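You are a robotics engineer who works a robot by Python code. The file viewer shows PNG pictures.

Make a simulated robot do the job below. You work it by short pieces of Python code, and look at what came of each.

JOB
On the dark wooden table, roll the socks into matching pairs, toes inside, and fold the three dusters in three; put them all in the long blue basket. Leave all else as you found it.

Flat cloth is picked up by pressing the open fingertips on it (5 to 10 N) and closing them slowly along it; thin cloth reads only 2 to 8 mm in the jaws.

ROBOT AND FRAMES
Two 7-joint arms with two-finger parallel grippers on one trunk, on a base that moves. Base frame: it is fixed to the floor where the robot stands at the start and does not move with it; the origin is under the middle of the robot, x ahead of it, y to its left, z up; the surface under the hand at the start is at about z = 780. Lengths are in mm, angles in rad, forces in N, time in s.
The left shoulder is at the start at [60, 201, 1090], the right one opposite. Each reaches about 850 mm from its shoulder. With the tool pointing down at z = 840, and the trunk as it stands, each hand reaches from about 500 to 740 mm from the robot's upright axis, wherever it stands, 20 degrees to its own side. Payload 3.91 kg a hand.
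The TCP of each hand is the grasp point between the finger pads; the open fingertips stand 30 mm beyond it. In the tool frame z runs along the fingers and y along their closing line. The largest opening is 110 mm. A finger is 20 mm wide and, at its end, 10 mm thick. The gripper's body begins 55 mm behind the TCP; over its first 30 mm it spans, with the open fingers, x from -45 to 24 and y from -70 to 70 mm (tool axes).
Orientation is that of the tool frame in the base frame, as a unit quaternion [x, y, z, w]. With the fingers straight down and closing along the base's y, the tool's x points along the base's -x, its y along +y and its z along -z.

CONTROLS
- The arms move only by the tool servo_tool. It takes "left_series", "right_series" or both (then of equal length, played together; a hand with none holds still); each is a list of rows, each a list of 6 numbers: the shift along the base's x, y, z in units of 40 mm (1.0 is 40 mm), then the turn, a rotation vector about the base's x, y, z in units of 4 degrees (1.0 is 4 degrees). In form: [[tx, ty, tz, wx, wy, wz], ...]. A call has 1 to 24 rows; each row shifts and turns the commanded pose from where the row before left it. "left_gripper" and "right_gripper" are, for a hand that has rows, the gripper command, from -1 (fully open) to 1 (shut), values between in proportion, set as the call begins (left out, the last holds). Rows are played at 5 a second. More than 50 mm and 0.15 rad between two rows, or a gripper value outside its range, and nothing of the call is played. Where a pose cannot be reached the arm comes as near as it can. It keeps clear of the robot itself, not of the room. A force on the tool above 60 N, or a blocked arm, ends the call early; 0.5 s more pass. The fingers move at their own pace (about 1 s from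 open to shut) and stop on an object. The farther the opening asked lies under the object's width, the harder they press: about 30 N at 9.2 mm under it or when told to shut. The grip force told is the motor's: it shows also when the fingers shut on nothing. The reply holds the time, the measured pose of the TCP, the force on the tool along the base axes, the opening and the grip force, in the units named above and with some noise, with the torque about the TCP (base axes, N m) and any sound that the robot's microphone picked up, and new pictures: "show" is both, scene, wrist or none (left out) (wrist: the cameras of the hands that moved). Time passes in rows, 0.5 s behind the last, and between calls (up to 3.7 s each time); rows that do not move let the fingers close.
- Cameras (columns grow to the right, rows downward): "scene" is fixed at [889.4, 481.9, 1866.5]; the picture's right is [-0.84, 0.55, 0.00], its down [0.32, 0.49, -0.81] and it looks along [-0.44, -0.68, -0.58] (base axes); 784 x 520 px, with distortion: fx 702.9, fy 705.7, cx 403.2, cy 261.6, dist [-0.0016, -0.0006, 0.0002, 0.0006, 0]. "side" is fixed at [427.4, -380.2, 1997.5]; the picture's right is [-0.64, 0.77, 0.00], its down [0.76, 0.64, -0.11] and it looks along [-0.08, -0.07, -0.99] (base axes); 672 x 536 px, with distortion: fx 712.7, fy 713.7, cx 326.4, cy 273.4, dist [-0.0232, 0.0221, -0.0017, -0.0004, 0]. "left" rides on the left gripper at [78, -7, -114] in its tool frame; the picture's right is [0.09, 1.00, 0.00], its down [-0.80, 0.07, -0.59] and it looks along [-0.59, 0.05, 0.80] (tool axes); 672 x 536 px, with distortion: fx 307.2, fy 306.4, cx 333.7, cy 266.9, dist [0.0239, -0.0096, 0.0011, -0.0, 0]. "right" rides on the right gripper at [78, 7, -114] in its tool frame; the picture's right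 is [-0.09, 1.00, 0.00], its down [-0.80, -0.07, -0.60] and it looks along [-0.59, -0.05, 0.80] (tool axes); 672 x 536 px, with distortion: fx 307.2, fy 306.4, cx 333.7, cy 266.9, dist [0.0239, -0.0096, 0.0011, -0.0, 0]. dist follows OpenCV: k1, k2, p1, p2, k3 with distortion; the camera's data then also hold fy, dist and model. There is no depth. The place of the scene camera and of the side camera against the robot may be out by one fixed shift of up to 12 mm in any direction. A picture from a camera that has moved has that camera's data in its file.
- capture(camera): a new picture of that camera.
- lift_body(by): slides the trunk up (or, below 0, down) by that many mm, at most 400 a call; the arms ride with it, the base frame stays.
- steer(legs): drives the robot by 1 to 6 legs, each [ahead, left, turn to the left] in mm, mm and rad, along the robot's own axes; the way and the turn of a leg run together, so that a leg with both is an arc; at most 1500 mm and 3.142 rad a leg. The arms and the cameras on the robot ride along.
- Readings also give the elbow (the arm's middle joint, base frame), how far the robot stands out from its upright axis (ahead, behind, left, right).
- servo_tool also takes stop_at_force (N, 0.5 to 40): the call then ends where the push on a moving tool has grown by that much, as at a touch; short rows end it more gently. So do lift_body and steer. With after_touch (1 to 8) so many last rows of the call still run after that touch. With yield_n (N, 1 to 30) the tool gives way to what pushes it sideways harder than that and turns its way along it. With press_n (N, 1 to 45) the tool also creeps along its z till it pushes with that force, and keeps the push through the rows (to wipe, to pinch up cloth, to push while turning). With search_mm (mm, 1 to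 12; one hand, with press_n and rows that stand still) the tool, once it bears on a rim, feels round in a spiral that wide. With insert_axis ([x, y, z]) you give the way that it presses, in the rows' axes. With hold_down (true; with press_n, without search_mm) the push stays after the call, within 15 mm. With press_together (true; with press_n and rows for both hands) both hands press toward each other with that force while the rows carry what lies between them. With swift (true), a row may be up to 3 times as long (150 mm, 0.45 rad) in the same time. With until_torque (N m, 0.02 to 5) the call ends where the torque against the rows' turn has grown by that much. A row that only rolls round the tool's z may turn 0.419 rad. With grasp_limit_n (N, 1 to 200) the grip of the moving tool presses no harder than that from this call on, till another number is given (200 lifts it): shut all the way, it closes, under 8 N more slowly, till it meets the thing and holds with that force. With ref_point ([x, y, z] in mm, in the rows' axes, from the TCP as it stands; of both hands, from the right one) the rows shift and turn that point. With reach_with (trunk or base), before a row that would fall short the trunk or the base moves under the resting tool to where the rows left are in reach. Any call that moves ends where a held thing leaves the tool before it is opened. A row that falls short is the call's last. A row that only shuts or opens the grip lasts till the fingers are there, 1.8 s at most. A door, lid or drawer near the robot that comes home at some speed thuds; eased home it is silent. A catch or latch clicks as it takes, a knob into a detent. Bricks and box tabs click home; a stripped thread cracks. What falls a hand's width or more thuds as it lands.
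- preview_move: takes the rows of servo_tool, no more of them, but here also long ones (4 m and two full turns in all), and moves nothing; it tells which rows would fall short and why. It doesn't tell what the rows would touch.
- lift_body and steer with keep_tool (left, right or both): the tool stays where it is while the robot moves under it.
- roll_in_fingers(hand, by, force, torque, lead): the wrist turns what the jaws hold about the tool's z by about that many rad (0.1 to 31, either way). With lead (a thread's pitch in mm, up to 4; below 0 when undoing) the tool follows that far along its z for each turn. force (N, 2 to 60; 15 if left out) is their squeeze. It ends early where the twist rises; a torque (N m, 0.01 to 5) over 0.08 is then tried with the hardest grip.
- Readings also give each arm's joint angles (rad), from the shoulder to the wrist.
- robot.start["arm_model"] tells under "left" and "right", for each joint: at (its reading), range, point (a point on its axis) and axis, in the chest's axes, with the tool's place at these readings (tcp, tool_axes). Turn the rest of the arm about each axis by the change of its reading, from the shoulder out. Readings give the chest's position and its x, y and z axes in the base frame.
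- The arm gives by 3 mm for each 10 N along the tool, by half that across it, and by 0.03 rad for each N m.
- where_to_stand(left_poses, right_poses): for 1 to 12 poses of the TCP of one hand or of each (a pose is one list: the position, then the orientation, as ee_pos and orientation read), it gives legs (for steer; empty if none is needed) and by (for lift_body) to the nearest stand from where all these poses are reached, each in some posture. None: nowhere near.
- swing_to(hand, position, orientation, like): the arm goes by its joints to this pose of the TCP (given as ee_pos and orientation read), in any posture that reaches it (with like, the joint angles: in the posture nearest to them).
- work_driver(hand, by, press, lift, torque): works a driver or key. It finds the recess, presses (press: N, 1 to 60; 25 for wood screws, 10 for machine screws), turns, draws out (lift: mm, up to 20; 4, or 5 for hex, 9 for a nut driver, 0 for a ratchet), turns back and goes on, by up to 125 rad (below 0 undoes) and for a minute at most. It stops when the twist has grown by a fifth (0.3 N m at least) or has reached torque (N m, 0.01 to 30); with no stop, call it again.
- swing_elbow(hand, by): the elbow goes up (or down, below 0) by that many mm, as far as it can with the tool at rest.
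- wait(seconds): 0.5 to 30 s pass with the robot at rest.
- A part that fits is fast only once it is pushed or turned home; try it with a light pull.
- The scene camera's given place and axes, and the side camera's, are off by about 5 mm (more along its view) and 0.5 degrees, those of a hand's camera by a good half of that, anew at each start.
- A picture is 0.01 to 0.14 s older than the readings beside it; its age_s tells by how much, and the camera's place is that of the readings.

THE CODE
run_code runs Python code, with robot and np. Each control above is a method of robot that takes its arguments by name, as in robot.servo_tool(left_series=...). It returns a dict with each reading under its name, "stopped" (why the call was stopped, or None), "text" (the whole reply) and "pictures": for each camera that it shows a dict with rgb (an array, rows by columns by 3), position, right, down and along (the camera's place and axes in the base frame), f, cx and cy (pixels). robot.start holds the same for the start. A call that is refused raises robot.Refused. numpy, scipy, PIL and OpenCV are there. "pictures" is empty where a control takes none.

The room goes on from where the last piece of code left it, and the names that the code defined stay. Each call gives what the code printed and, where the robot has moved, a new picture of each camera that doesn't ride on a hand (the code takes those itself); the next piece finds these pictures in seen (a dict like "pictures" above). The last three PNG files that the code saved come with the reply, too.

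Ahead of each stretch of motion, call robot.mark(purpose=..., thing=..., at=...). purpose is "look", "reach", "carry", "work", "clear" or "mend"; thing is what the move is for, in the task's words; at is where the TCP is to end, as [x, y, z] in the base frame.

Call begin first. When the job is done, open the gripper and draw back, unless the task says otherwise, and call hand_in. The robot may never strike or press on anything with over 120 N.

Request:
begin()

```text
The code runs in /workdir/runs/start0.
time_s: 0.0
left_ee_pos: [441.1, -63.8, 999.3]
left_orientation: [0.0, 1.0, 0.0, -0.001]
left_contact_force: [0.0, 0.0, 0.0]
left_moment: [0.0, 0.0, 0.0]
left_grip_width: 110.0
left_finger_force: 0.0
left_joint angles: [-0.667, 0.824, -0.028, 1.497, -0.297, 1.056, 0.822]
left_elbow: [255.0, 136.0, 1359.0]
right_ee_pos: [281.8, -346.1, 1302.0]
right_orientation: [0.0, 1.0, 0.001, -0.001]
right_contact_force: [0.0, 0.0, 0.0]
right_moment: [0.0, 0.0, 0.0]
right_grip_width: 110.0
right_finger_force: 0.1
right_joint angles: [0.59, -0.244, 0.433, 1.421, -0.255, 1.876, -0.251]
right_elbow: [-8.0, -271.0, 1414.0]
trunk travel left (down, up): [-534.0, 56.0]
robot x, y, heading: [-0.8, 0.1, -0.001]
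stands out: [500.0, 290.0, 300.0, 420.0]
chest position: [1.4, -1.0, 1090.2]
chest axes: [[1.0, 0.0, -0.0013], [0.0, 1.0, 0.0009], [0.0013, -0.0009, 1.0]]
at 0 s; pictures: scene, side
```

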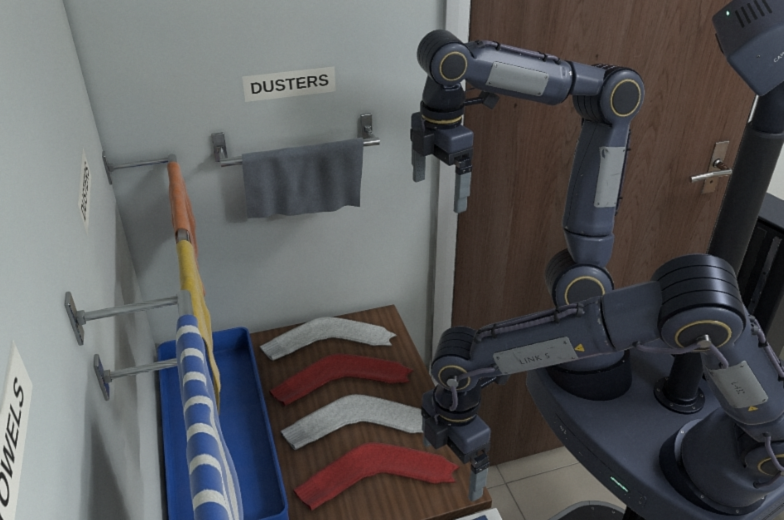

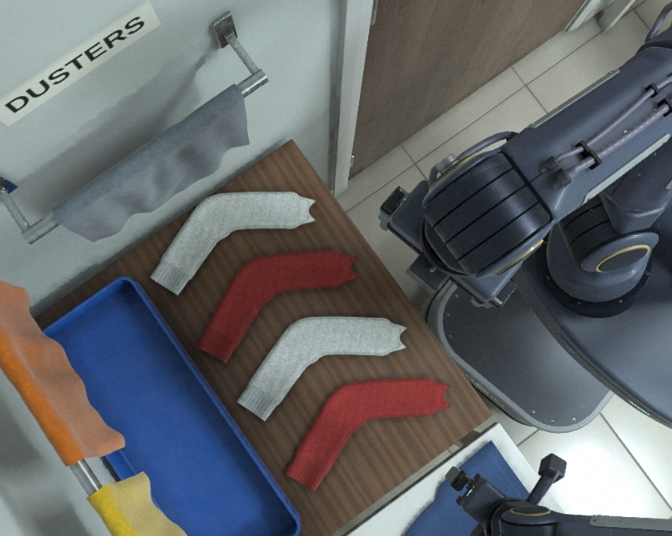

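```python
import numpy as np, cv2
from PIL import Image
print(robot.start.keys())
for k,v in robot.start.items():
    if k not in('pictures','text'): print(k, v)
P={}
for c in ['scene','side','left','right']:
    r=robot.capture(camera=c)
    print(c, r.keys())
    p=r['pictures'][c]; P[c]=p
    print({k:v for k,v in p.items() if k!='rgb'})
    Image.fromarray(p['rgb']).resize((p['rgb'].shape[1]*2,p['rgb'].shape[0]*2),Image.LANCZOS).save(f'{c}0.png')
import os; print(os.getcwd())
```

```text
dict_keys(['stopped', 'text', 'time_s', 'left_ee_pos', 'left_orientation', 'left_contact_force', 'left_moment', 'left_grip_width', 'left_finger_force', 'left_joint angles', 'left_elbow', 'right_ee_pos', 'right_orientation', 'right_contact_force', 'right_moment', 'right_grip_width', 'right_finger_force', 'right_joint angles', 'right_elbow', 'trunk travel left (down, up)', 'robot x, y, heading', 'stands out', 'chest position', 'chest axes', 'pictures', 'arm_model'])
stopped None
time_s 0.0
left_ee_pos [441.1, -63.8, 999.3]
left_orientation [0.0, 1.0, 0.0, -0.001]
left_contact_force [0.0, 0.0, 0.0]
left_moment [0.0, 0.0, 0.0]
left_grip_width 110.0
left_finger_force 0.0
left_joint angles [-0.667, 0.824, -0.028, 1.497, -0.297, 1.056, 0.822]
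left_elbow [255.0, 136.0, 1359.0]
right_ee_pos [281.8, -346.1, 1302.0]
right_orientation [0.0, 1.0, 0.001, -0.001]
right_contact_force [0.0, 0.0, 0.0]
right_moment [0.0, 0.0, 0.0]
right_grip_width 110.0
right_finger_force 0.1
right_joint angles [0.59, -0.244, 0.433, 1.421, -0.255, 1.876, -0.251]
right_elbow [-8.0, -271.0, 1414.0]
trunk travel left (down, up) [-534.0, 56.0]
robot x, y, heading [-0.8, 0.1, -0.001]
stands out [500.0, 290.0, 300.0, 420.0]
chest position [1.4, -1.0, 1090.2]
chest axes [[1.0, 0.0, -0.0013], [0.0, 1.0, 0.0009], [0.0013, -0.0009, 1.0]]
arm_model {'left': {'at': [-0.66584, 0.82362, -0.0274, 1.49679, -0.29671, 1.05592, 0.82257], 'range': [[-2.25147, 2.25147], [-1.46608, 2.05949], [-2.56563, 2.56563], [0.03491, 2.6529], [-2.86234, 2.86234], [-2.00713, 2.00713], [-3.00197, 3.00197]], 'point': [[58.8, 147.1, -151.0], [58.6, 202.4, 0.1], [117.0, 182.9, 80.7], [253.3, 137.5, 268.7], [312.4, 73.8, 219.7], [438.2, -61.7, 115.6], [438.3, -61.7, 45.6]], 'axis': [[-0.0012, 0.3438, 0.9391], [0.6181, 0.7385, -0.2695], [-0.5759, 0.192, -0.7947], [0.6032, 0.7559, -0.2545], [-0.5929, 0.6384, 0.4908], [0.7329, 0.6804, 0.0003], [-0.0014, 0.0012, 1.0]], 'slides': [False, False, False, False, False, False, False], 'tcp': [438.5, -61.9, -89.4], 'tool_axes': [[-1.0, -0.0001, -0.0014], [-0.0001, 1.0, -0.0012], [0.0014, -0.0012, -1.0]]}, 'right': {'at': [0.59027, -0.24522, 0.43249, 1.42, -0.25395, 1.87605, -0.25133], 'range': [[-2.25147, 2.25147], [-1.46608, 2.05949], [-2.56563, 2.56563], [0.03491, 2.6529], [-2.86234, 2.86234], [-2.00713, 2.00713], [-3.00197, 3.00197]], 'point': [[58.8, -145.3, -150.8], [58.6, -200.4, 0.5], [38.0, -221.2, 97.6], [-10.0, -269.6, 324.1], [82.2, -293.3, 354.3], [278.1, -343.7, 418.3], [278.2, -343.6, 348.3]], 'axis': [[0.0012, 0.342, -0.9397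], [0.5562, 0.7807, 0.2849], [-0.2029, -0.2048, 0.9575], [0.1673, 0.9563, 0.24], [0.9234, -0.2373, 0.3019], [0.2487, 0.9686, 0.0005], [0.0015, 0.0001, -1.0]], 'slides': [False, False, False, False, False, False, False], 'tcp': [278.4, -343.6, 213.3], 'tool_axes': [[-1.0, 0.0001, -0.0015], [0.0001, 1.0, 0.0001], [0.0015, 0.0001, -1.0]]}}
scene dict_keys(['stopped', 'text', 'taken', 'pictures'])
{'position': array([ 889.4,  481.9, 1866.5]), 'right': array([-0.8379,  0.5458,  0.    ]), 'down': array([ 0.3182,  0.4885, -0.8125]), 'along': array([-0.4434, -0.6808, -0.583 ]), 'f': 702.9, 'cx': 403.2, 'cy': 261.6, 'fy': 705.7, 'dist': array([-0.0016, -0.0006,  0.0002,  0.0006,  0.    ]), 'model': 'radial', 'age_s': 0.029}
side dict_keys(['stopped', 'text', 'taken', 'pictures'])
{'position': array([ 427.4, -380.2, 1997.5]), 'right': array([-0.6408,  0.7677,  0.    ]), 'down': array([ 0.763 ,  0.6369, -0.1104]), 'along': array([-0.0848, -0.0708, -0.9939]), 'f': 712.7, 'cx': 326.4, 'cy': 273.4, 'fy': 713.7, 'dist': array([-0.0232,  0.0221, -0.0017, -0.0004,  0.    ]), 'model': 'radial', 'age_s': 0.053}
left dict_keys(['stopped', 'text', 'taken', 'pictures'])
{'position': array([ 361.9,  -70.5, 1113.8]), 'right': array([-8.850e-02,  9.961e-01,  2.000e-04]), 'down': array([0.8017, 0.0712, 0.5935]), 'along': array([ 0.5913,  0.0526, -0.8049]), 'f': 307.2, 'cx': 333.7, 'cy': 266.9, 'fy': 306.4, 'dist': array([ 0.0239, -0.0096,  0.0011, -0.    ,  0.    ]), 'model': 'radial', 'age_s': 0.045}
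right dict_keys(['stopped', 'text', 'taken', 'pictures'])
{'position': array([ 202.9, -338.7, 1415.2]), 'right': array([8.740e-02, 9.962e-01, 9.000e-04]), 'down': array([ 0.8017, -0.071 ,  0.5936]), 'along': array([ 0.5913, -0.0511, -0.8049]), 'f': 307.2, 'cx': 333.7, 'cy': 266.9, 'fy': 306.4, 'dist': array([ 0.0239, -0.0096,  0.0011, -0.    ,  0.    ]), 'model': 'radial', 'age_s': 0.051}
/workdir/runs/start0
at 0 s; pictures: side0.png, left0.png, right0.png
```

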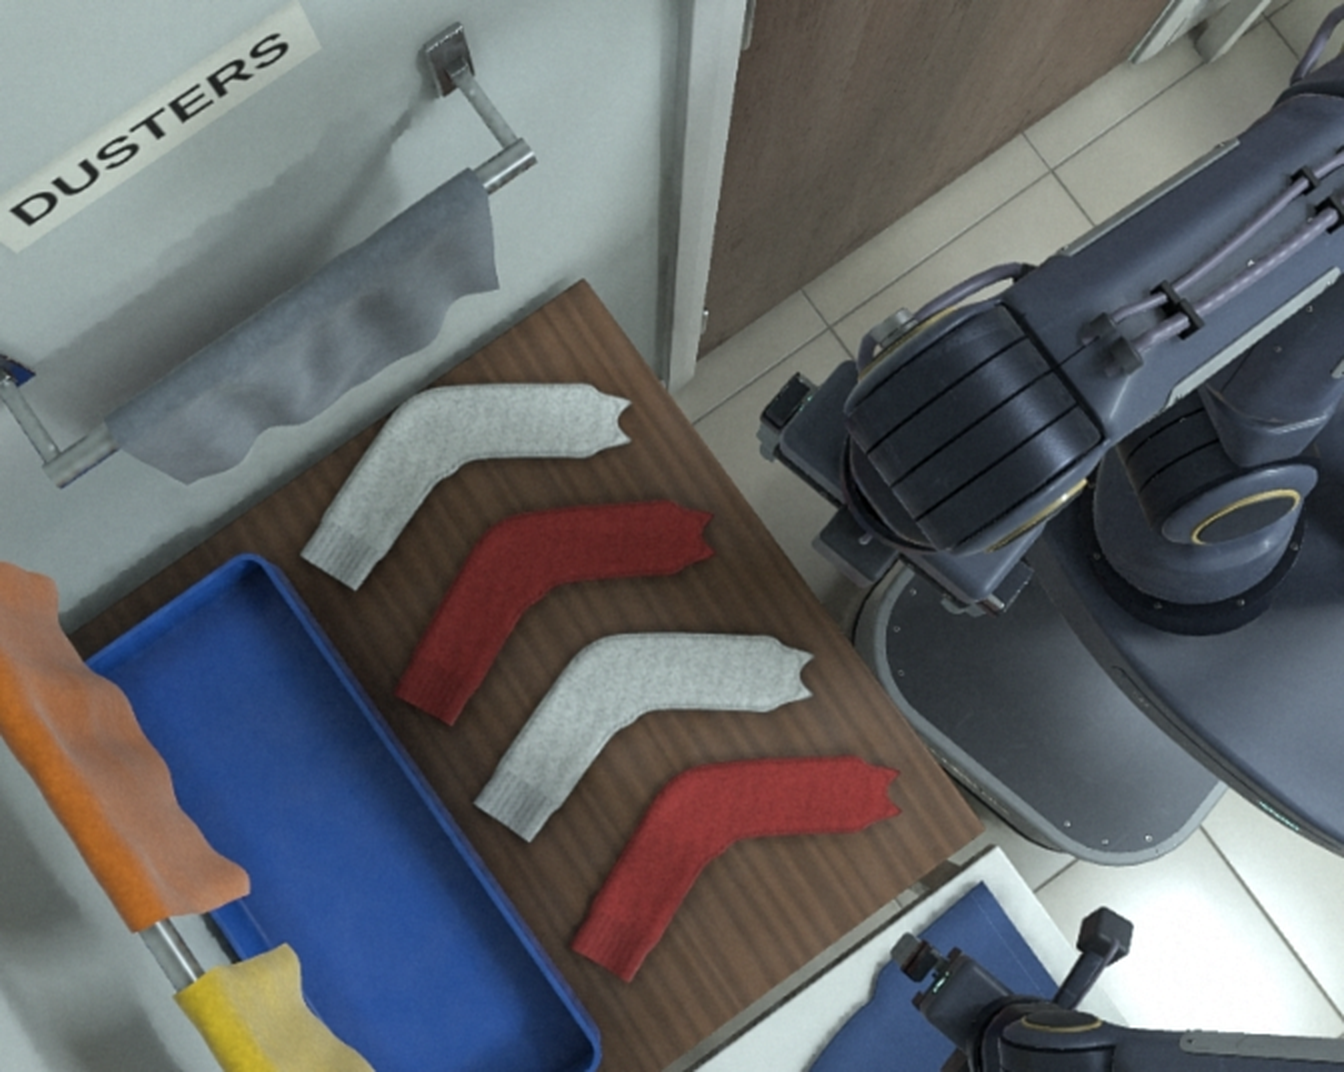

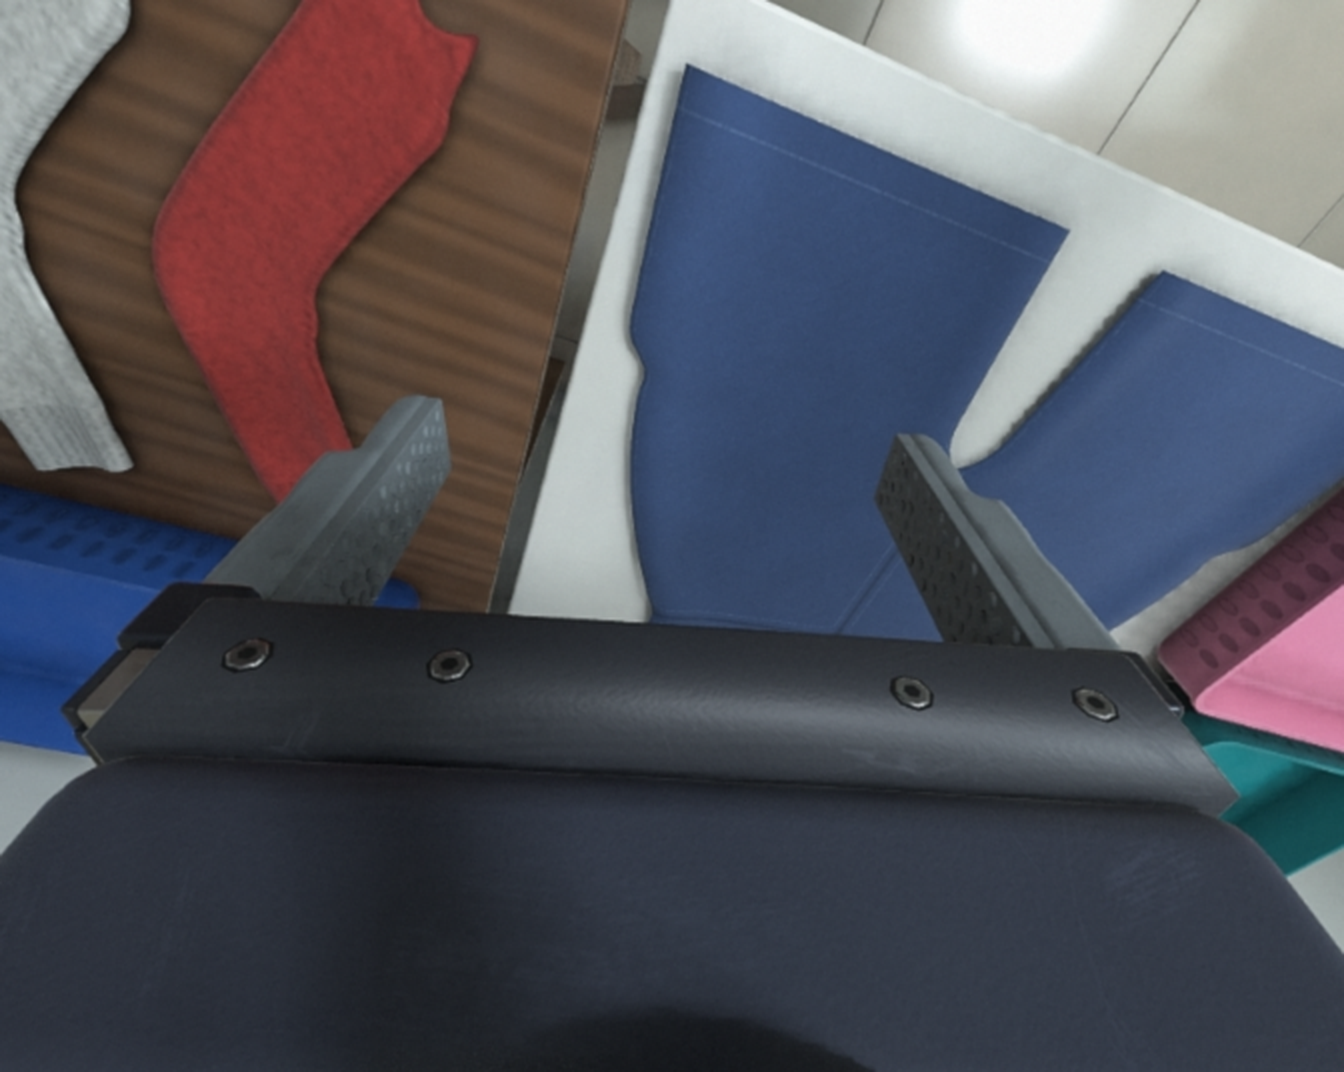

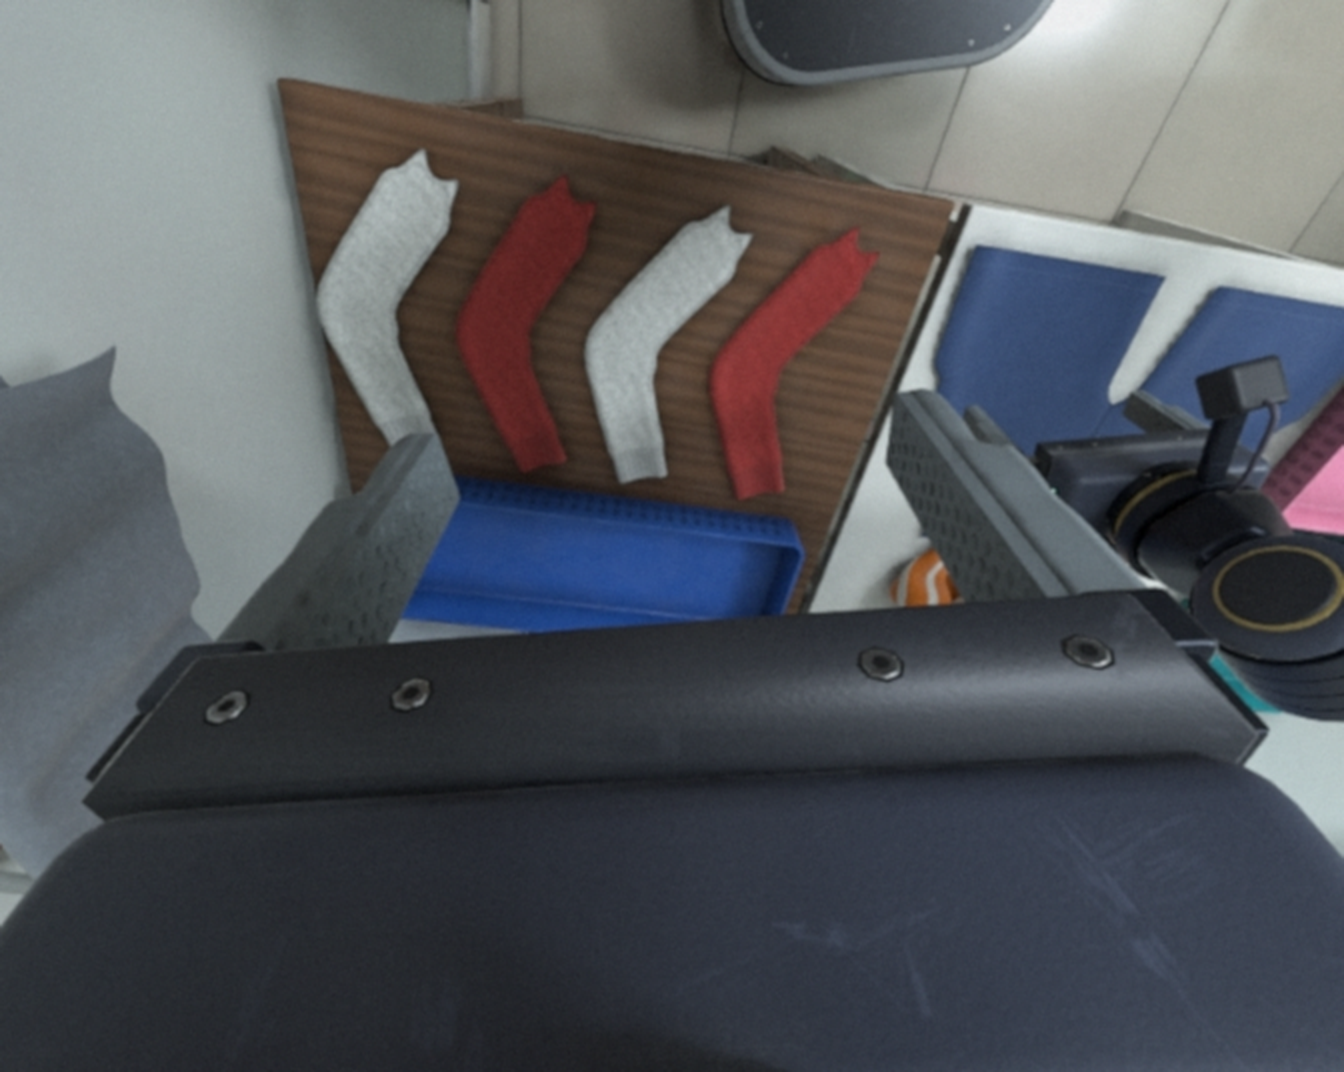

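View /workdir/runs/start0/scene0.png

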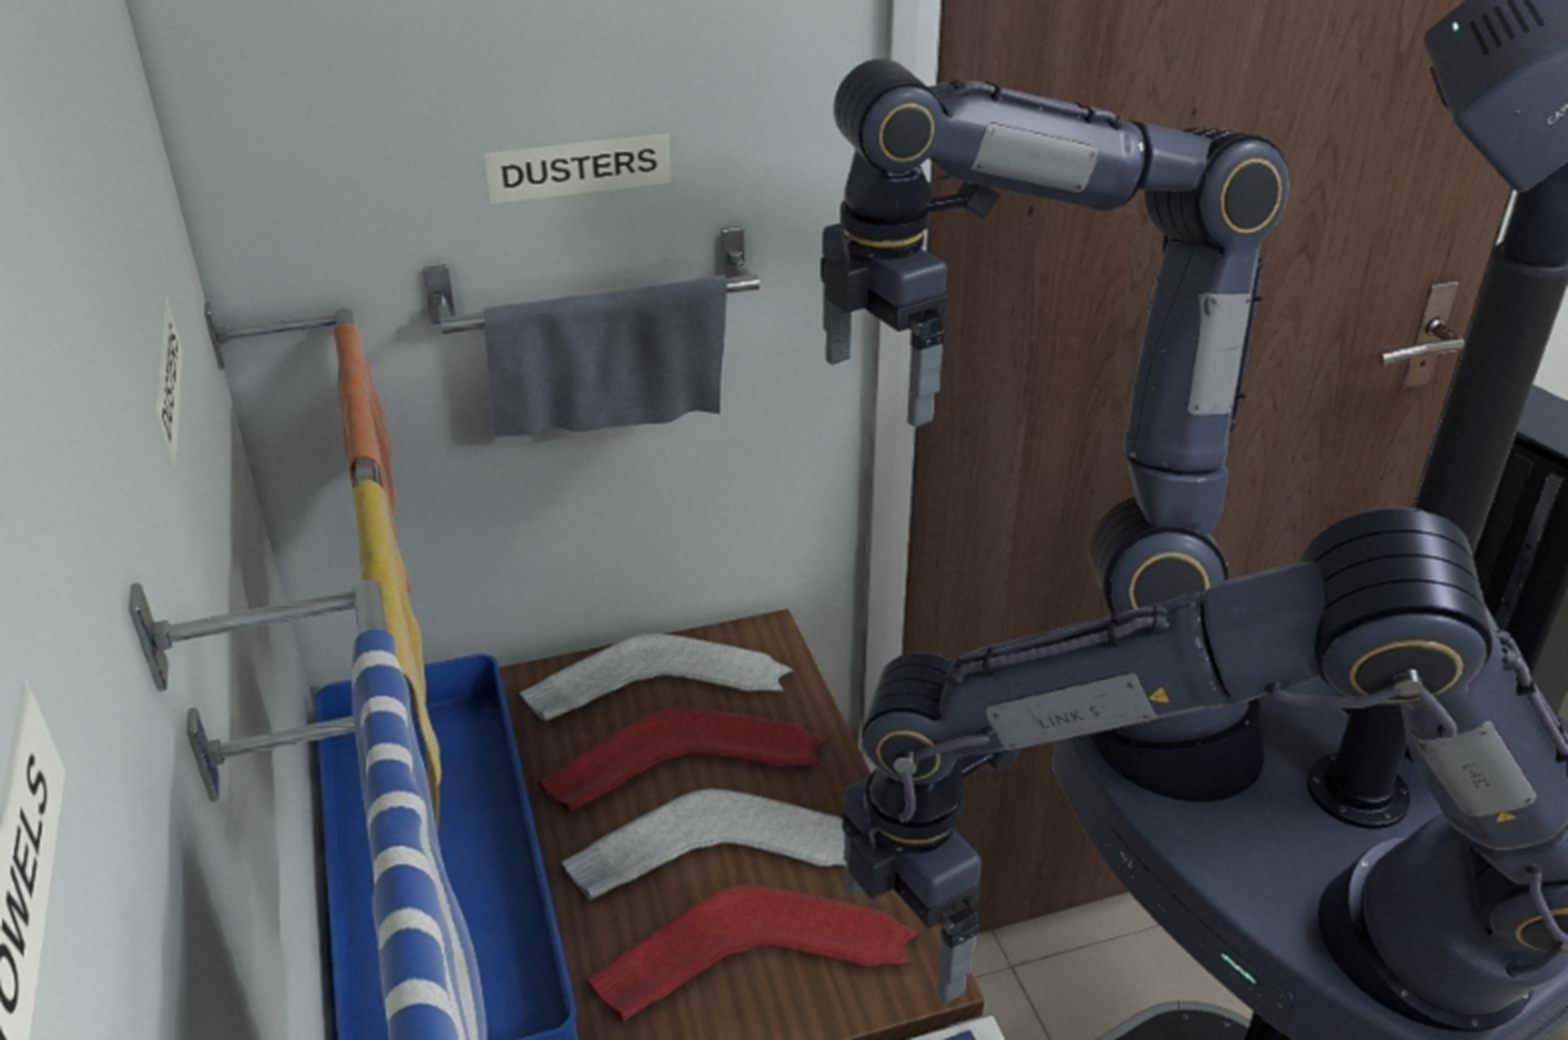

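```python
from scipy.spatial.transform import Rotation as Rot
def KD(p):
    return np.array([[p['f'],0,p['cx']],[0,p.get('fy',p['f']),p['cy']],[0,0,1.]]), np.array(p.get('dist',np.zeros(5)),float)
def RM(p): return np.array([p['right'],p['down'],p['along']],float)
def ray(p,u,v):
    K,D=KD(p); n=cv2.undistortPoints(np.array([[[u,v]]],float),K,D)[0,0]
    d=RM(p).T@np.array([n[0],n[1],1.]); return np.array(p['position'],float), d/np.linalg.norm(d)
def onz(p,u,v,z):
    o,d=ray(p,u,v); return o+d*(z-o[2])/d[2]
def proj(p,X):
    X=np.atleast_2d(np.array(X,float)); K,D=KD(p)
    Y=(X-np.array(p['position']))@RM(p).T
    return cv2.projectPoints(Y,np.zeros(3),np.zeros(3),K,D)[0][:,0]
def tri(*obs):
    A=np.zeros((3,3));b=np.zeros(3);R=[]
    for p,u,v in obs:
        o,d=ray(p,u,v);M=np.eye(3)-np.outer(d,d);A+=M;b+=M@o;R.append((o,M))
    X=np.linalg.solve(A,b); return X.round(1),[round(float(np.linalg.norm(M@(X-o))),1) for o,M in R]
h=lambda c,u,v:(P[c],(u+.5)/2-.5,(v+.5)/2-.5)
print('table corner back right',tri(h('scene',789,610),h('side',583,279),h('right',279,78)))
print('table corner front left',tri(h('scene',984,1003),h('side',985,832),h('right',953,201)))
print('sock1 cuff',tri(h('scene',520,694),h('side',301,553)), tri(h('scene',544,720),h('side',355,590)))
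print('sock4 cuff',tri(h('scene',589,981),h('side',571,944),h('right',739,498)), tri(h('scene',623,1019),h('side',627,982),h('right',783,491)))
print('sock4 toe',tri(h('scene',916,932),h('side',900,773),h('right',857,229)), tri(h('scene',909,962),h('side',900,810),h('right',879,255)))
print('sock1 toe',tri(h('scene',792,671),h('side',630,401),h('right',424,150)), tri(h('scene',782,689),h('side',630,441),h('right',458,181)))
print('grey rail ends',tri(h('scene',759,284),h('side',530,152)), tri(h('scene',443,326),h('side',54,476)))
print('grey rail brackets',tri(h('scene',733,250),h('side',448,60)), tri(h('scene',437,288),h('side',8,375)))
print('grey corners low',tri(h('scene',719,413),h('side',498,288),h('right',115,347)), tri(h('scene',496,436),h('side',188,484)))
print('grey top',tri(h('scene',725,278),h('side',472,170)), tri(h('scene',486,309),h('side',105,422)))
print('basket corner',tri(h('scene',490,657),h('side',250,556)), tri(h('scene',573,1025),h('side',598,1050),h('right',800,548)))
print('orange near end top',tri(h('scene',365,459),h('side',148,926)))
print('yellow end top',tri(h('scene',368,482),h('side',190,985)))
```

```text
table corner back right (array([ 174.1, -666.2,  763.9]), [5.1, 5.4, 1.5])
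table corner front left (array([323.4, -88.6, 765.8]), [1.7, 7.4, 9.1])
sock1 cuff (array([ 518.1, -695.3,  775.7]), [4.2, 4.2]) (array([ 513. , -638.5,  777.7]), [3.3, 3.3])
sock4 cuff (array([ 621.1, -296.5,  782. ]), [1.3, 9.9, 9.4]) (array([ 614.1, -242.2,  784.8]), [1.4, 8.9, 8.1])
sock4 toe (array([ 334.4, -178. ,  778.5]), [1.8, 5.9, 7.6]) (array([ 359. , -156.1,  776.7]), [1.6, 7.7, 8.9])
sock1 toe (array([ 234.4, -561.4,  770.6]), [3.3, 5.1, 3.6]) (array([ 261.3, -538.5,  772.8]), [2.6, 5.2, 4.3])
grey rail ends (array([ 232.7, -624.8, 1238.3]), [5.6, 5.6]) (array([ 534.7, -701.2, 1246.1]), [5.3, 5.3])
grey rail brackets (array([ 223.9, -690.5, 1247.7]), [5.7, 5.7]) (array([ 513.2, -755.1, 1256.2]), [0.5, 0.5])
grey corners low (array([ 285.1, -623.6, 1107.7]), [5.5, 3.9, 2.3]) (array([ 503.7, -688.1, 1120.2]), [4.9, 4.9])
grey top (array([ 263.1, -639.6, 1247.1]), [5.5, 5.5]) (array([ 493.7, -695.6, 1254.9]), [6.3, 6.3])
basket corner (array([ 541.6, -710.9,  831.2]), [5.4, 5.4]) (array([ 663.7, -229.3,  832.7]), [1.7, 10.3, 9.1])
orange near end top (array([ 674.7, -504.4, 1254.2]), [4.8, 4.8])
yellow end top (array([ 683.3, -468.7, 1255.2]), [3.9, 3.9])
at 0 s; pictures: none, as the robot has not moved
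```

```python
TH=np.radians(-14.5)
def T2B(u,v,z=0): 
    c,s=np.cos(TH),np.sin(TH); return np.array([c*u-s*v,s*u+c*v,z+0*u])
def B2T(X):
    X=np.array(X,float); c,s=np.cos(TH),np.sin(TH); return np.stack([c*X[...,0]+s*X[...,1],-s*X[...,0]+c*X[...,1],X[...,2]],-1)
def ortho(p,z,ur=(280,950),vr=(-680,80),s=1.5,grid=50,name=None):
    # picture: up = +u, left = +v
    H=int((ur[1]-ur[0])*s);W=int((vr[1]-vr[0])*s)
    uu=ur[1]-(np.arange(H)+.5)/s; vv=vr[1]-(np.arange(W)+.5)/s
    U,V=np.meshgrid(uu,vv,indexing='ij'); X=T2B(U.ravel(),V.ravel(),z).T
    Y=(X-np.array(p['position']))@RM(p).T; K,D=KD(p)
    zz=np.maximum(Y[:,2],1e-3); x=Y[:,0]/zz;y=Y[:,1]/zz;r2=x*x+y*y
    k=1+D[0]*r2+D[1]*r2*r2
    xd=x*k+2*D[2]*x*y+D[3]*(r2+2*x*x); yd=y*k+D[2]*(r2+2*y*y)+2*D[3]*x*y
    px=K[0,0]*xd+K[0,2];py=K[1,1]*yd+K[1,2]; bad=(Y[:,2]<1)|(r2>3); px[bad]=-9
    im=cv2.remap(p['rgb'],px.reshape(H,W).astype('f4'),py.reshape(H,W).astype('f4'),cv2.INTER_CUBIC)
    im=np.ascontiguousarray(im)
    if grid:
        ov=im.copy()
        for u in range(int(np.ceil(ur[0]/grid))*grid,int(ur[1]),grid):
            y=int((ur[1]-u)*s);cv2.line(ov,(0,y),(W,y),(255,255,0),1)
        for v in range(int(np.ceil(vr[0]/grid))*grid,int(vr[1]),grid):
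            x=int((vr[1]-v)*s);cv2.line(ov,(x,0),(x,H),(255,255,0),1)
        im=cv2.addWeighted(ov,.25,im,.75,0)
        for u in range(int(np.ceil(ur[0]/grid))*grid,int(ur[1]),grid):
            cv2.putText(im,str(u),(2,int((ur[1]-u)*s)-2),0,.45,(255,255,0),1)
        for v in range(int(np.ceil(vr[0]/grid))*grid,int(vr[1]),grid):
            cv2.putText(im,str(v),(int((vr[1]-v)*s)+2,12),0,.45,(255,255,0),1)
    if name: Image.fromarray(im).save(name)
    return im
ortho(P['side'],775,name='o_side.png');ortho(P['scene'],775,name='o_scene.png');ortho(P['right'],775,name='o_right.png')
```

```text
at 0 s; pictures: o_side.png, o_scene.png, o_right.png
```

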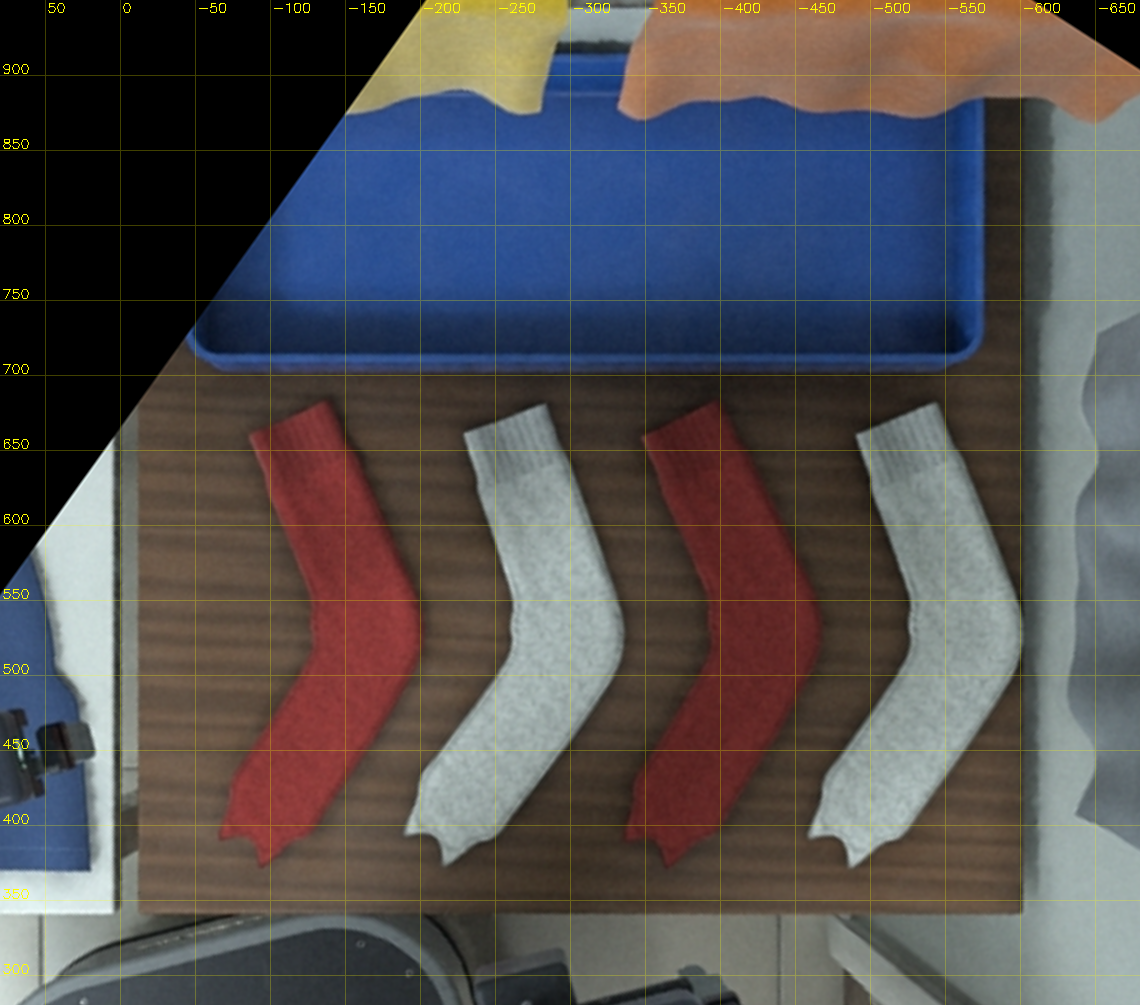

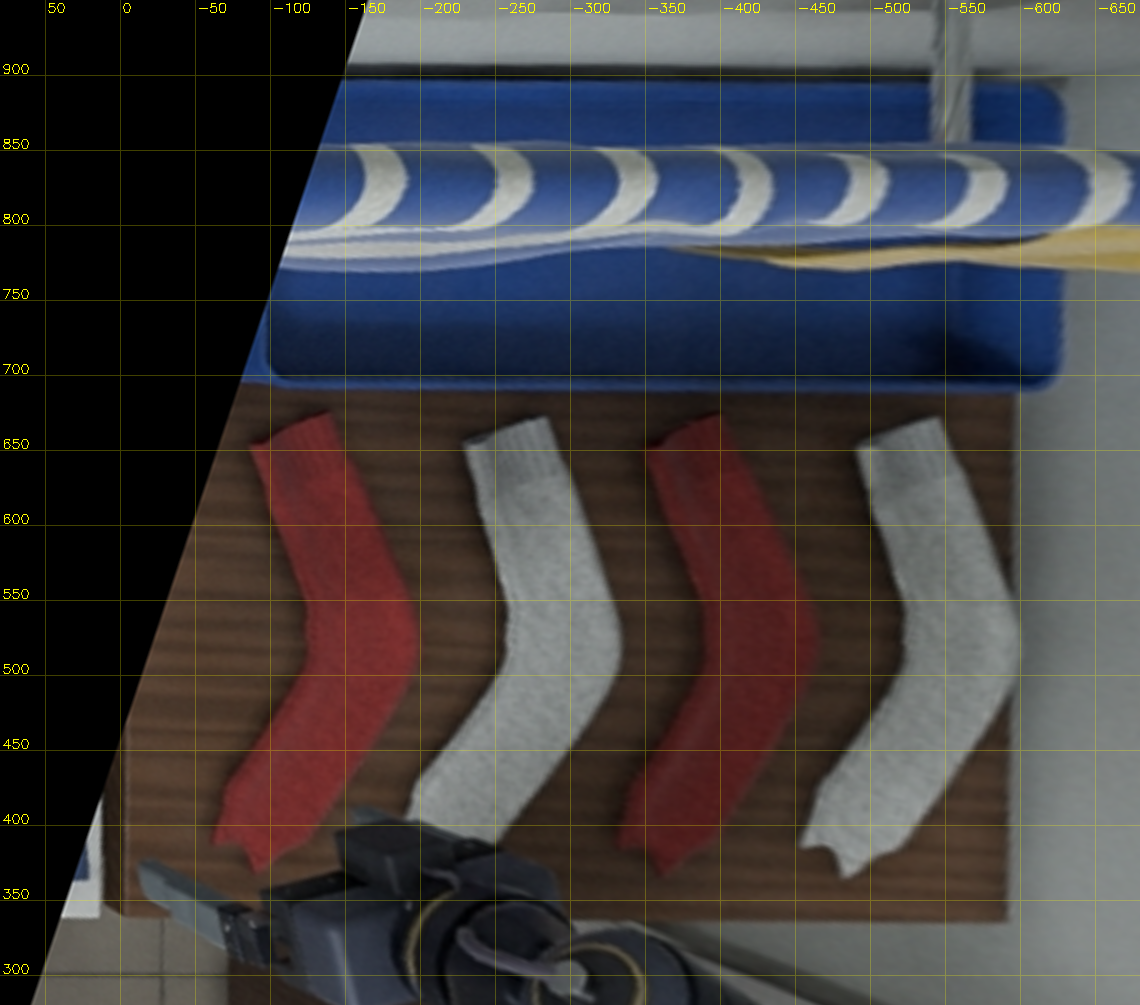

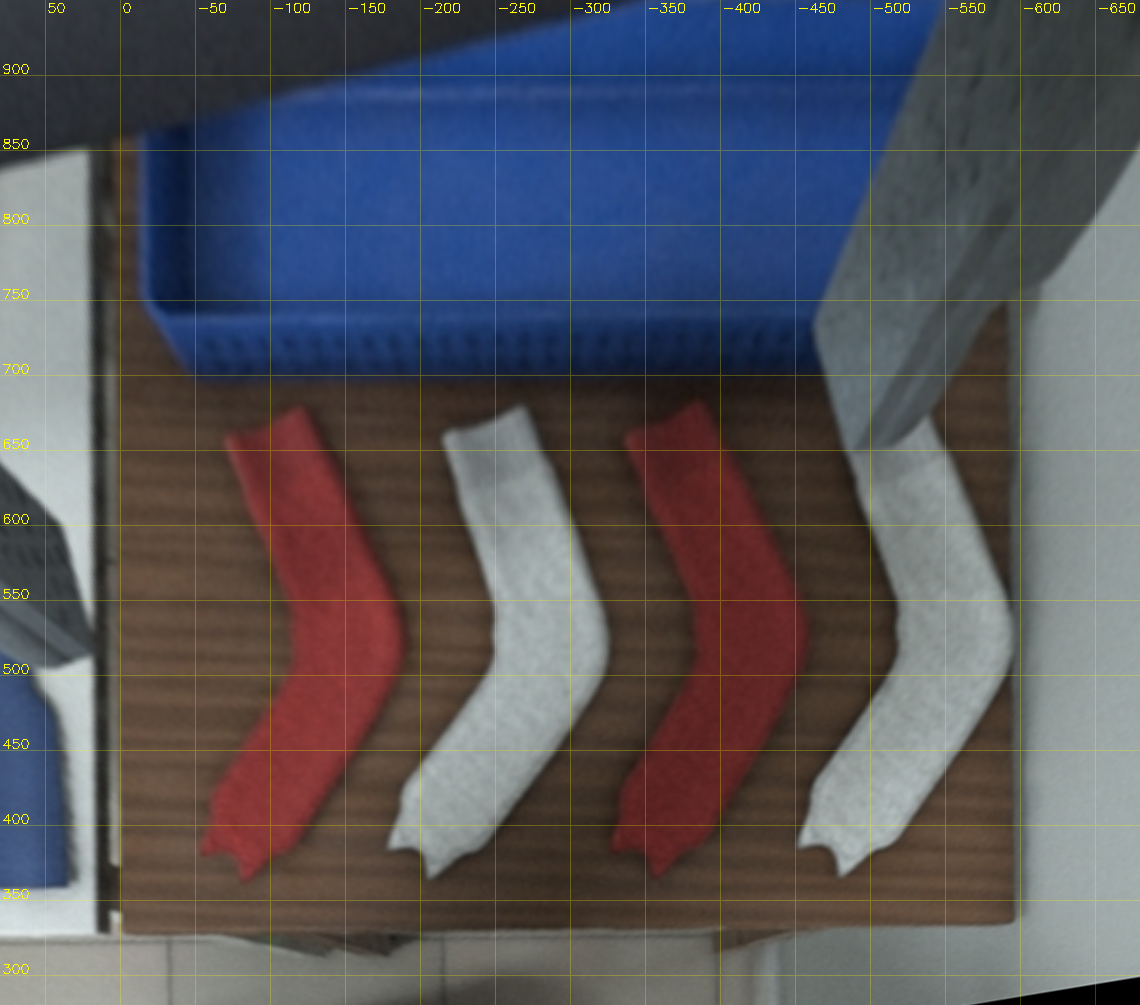

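```python
AM=robot.start['arm_model']
def fk(hand,q,chest=None):
    m=AM[hand]; R=np.eye(3); t=np.zeros(3); pts=[];axs=[]
    for i in range(7):
        p=np.array(m['point'][i]);a=np.array(m['axis'][i]);a=a/np.linalg.norm(a)
        pts.append(R@p+t);axs.append(R@a)
        Ri=Rot.from_rotvec(a*(q[i]-m['at'][i])).as_matrix()
        t=t+R@(p-Ri@p);R=R@Ri
    pos=R@np.array(m['tcp'])+t; Rt=R@np.array(m['tool_axes']).T; pts=np.array(pts);axs=np.array(axs)
    if chest is not None:
        c,C=chest; pos=C@pos+c;Rt=C@Rt;pts=pts@C.T+c;axs=axs@C.T
    return pos,Rt,pts,axs
def chest_of(r): return np.array(r['chest position']),np.array(r['chest axes']).T
r0=robot.start
for hnd in('left','right'):
    print(fk(hnd,r0[hnd+'_joint angles'],chest_of(r0))[0], fk(hnd,np.zeros(7))[2].round(0).tolist(), fk(hnd,np.zeros(7))[1].round(2).tolist())
def Rdown(yaw): # yaw 0: closing along base y, camera toward -x
    return Rot.from_euler('z',yaw).as_matrix()@np.diag([-1.,1,-1])
def q_(R): return Rot.from_matrix(R).as_quat().tolist()
def row(p0,R0,p1,R1):
    return list((np.array(p1)-p0)/40)+list(np.degrees(Rot.from_matrix(R1@R0.T).as_rotvec())/4)
pR=np.array(r0['right_ee_pos']);RR=Rot.from_quat(r0['right_orientation']).as_matrix()
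for x in (250,300,350,400,450):
    r=robot.preview_move(right_series=[row(pR,RR,[x,-200,1000],RR),[0,0,-190/40,0,0,0]])
    print(x,{k:v for k,v in r.items() if k!='pictures'})
r=robot.where_to_stand(left_poses=[list(T2B(410,-480,810))+q_(Rdown(-1.2))],right_poses=[list(T2B(650,-520,810))+q_(Rdown(1.2))]);print(r)
```

```text
[ 439.57481477  -62.95609592 1000.05471066] [[59.0, 147.0, -151.0], [59.0, 202.0, 0.0], [59.0, 237.0, 95.0], [58.0, 319.0, 318.0], [58.0, 353.0, 411.0], [58.0, 426.0, 610.0], [58.0, 450.0, 676.0]] [[1.0, 0.0, -0.0], [-0.0, 0.94, 0.34], [0.0, -0.34, 0.94]]
[ 280.26367945 -344.78770929 1302.29204993] [[59.0, -145.0, -151.0], [59.0, -200.0, 1.0], [58.0, -235.0, 96.0], [58.0, -316.0, 318.0], [58.0, -350.0, 412.0], [58.0, -423.0, 611.0], [58.0, -447.0, 677.0]] [[1.0, -0.0, -0.0], [0.0, 0.94, -0.34], [0.0, 0.34, 0.94]]
250 {'stopped': None, 'text': "right hand would fall short: row 2 (row 2: the arm would meet the robot's body; short by 10.0 mm and 0.0 rad; the last pose is in reach with the trunk moved by -50.0 mm; with reach_with the robot looks for a place from which the rows are in reach)", 'right hand would fall short': "row 2 (row 2: the arm would meet the robot's body; short by 10.0 mm and 0.0 rad; the last pose is in reach with the trunk moved by -50.0 mm; with reach_with the robot looks for a place from which the rows are in reach)"}
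300 {'stopped': None, 'text': 'every row is in reach', 'every row is in reach': ''}
350 {'stopped': None, 'text': 'every row is in reach', 'every row is in reach': ''}
400 {'stopped': None, 'text': 'every row is in reach', 'every row is in reach': ''}
450 {'stopped': None, 'text': 'every row is in reach', 'every row is in reach': ''}
{'stopped': None, 'text': 'legs: [[0.0, -300.0, 0.0]]\nby: 0.0', 'legs': [[0.0, -300.0, 0.0]], 'by': 0.0, 'pictures': {}}
at 0 s; pictures: scene, side
```

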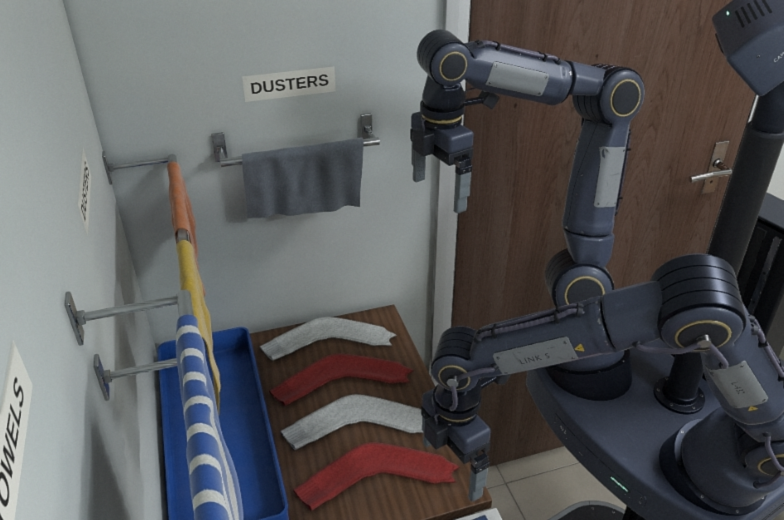

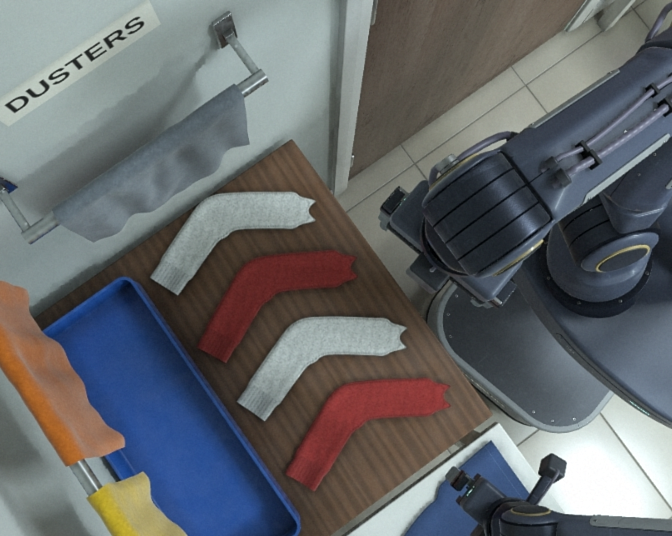

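```python
def avgcap(c,n=4):
    ps=[robot.capture(camera=c)['pictures'][c] for _ in range(n)]
    p=dict(ps[-1]); p['rgb']=np.mean([q['rgb'] for q in ps],0).round().astype('u1')
    p['position']=np.mean([q['position'] for q in ps],0); return p
for c in P: P[c]=avgcap(c)
def crop(p,x0,y0,x1,y1,s=6,pts=None,gam=1.0,tick=10):
    im=p['rgb'][y0:y1,x0:x1]; im=(255*(im/255.)**gam).astype('u1')
    im=cv2.resize(im,None,fx=s,fy=s,interpolation=cv2.INTER_CUBIC)
    for x in range((x0//tick+1)*tick,x1,tick):
        X=int((x-x0+.5)*s);cv2.line(im,(X,0),(X,6),(255,255,0),1)
        if x%(2*tick)==0: cv2.putText(im,str(x),(X-12,18),0,.4,(255,255,0),1)
    for y in range((y0//tick+1)*tick,y1,tick):
        Y=int((y-y0+.5)*s);cv2.line(im,(0,Y),(6,Y),(255,255,0),1)
        if y%(2*tick)==0: cv2.putText(im,str(y),(8,Y+4),0,.4,(255,255,0),1)
    if pts is not None:
        for u,v in proj(p,pts): cv2.circle(im,(int((u-x0+.5)*s),int((v-y0+.5)*s)),2,(255,0,0),-1)
    return im
def tips(r,hnd):
    p=np.array(r[hnd+'_ee_pos']);R=Rot.from_quat(r[hnd+'_orientation']).as_matrix();w=r[hnd+'_grip_width']/2
    return np.array([p+R@[x,sg*(w+t),30] for sg in(-1,1) for x in(-10,10) for t in (0,10)])
def hcat(ims):
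    H=max(i.shape[0] for i in ims); return np.hstack([np.pad(i,((0,H-i.shape[0]),(0,4),(0,0))) for i in ims])
def vcat(ims):
    W=max(i.shape[1] for i in ims); return np.vstack([np.pad(i,((0,4),(0,W-i.shape[1]),(0,0))) for i in ims])
def save(im,n): Image.fromarray(im).save(n)
TP=np.vstack([tips(r0,'left'),tips(r0,'right')])
save(hcat([crop(P['scene'],400,130,490,225,7,TP,.7),crop(P['scene'],410,410,500,515,7,TP,.7)]),'a.png')
save(hcat([crop(P['side'],430,445,530,536,7,TP,.7),crop(P['side'],370,175,470,300,6,TP,.7)]),'b.png')
save(crop(P['scene'],50,130,260,440,4,None,.8),'c.png')
```

```text
at 0 s; pictures: a.png, b.png, c.png
```

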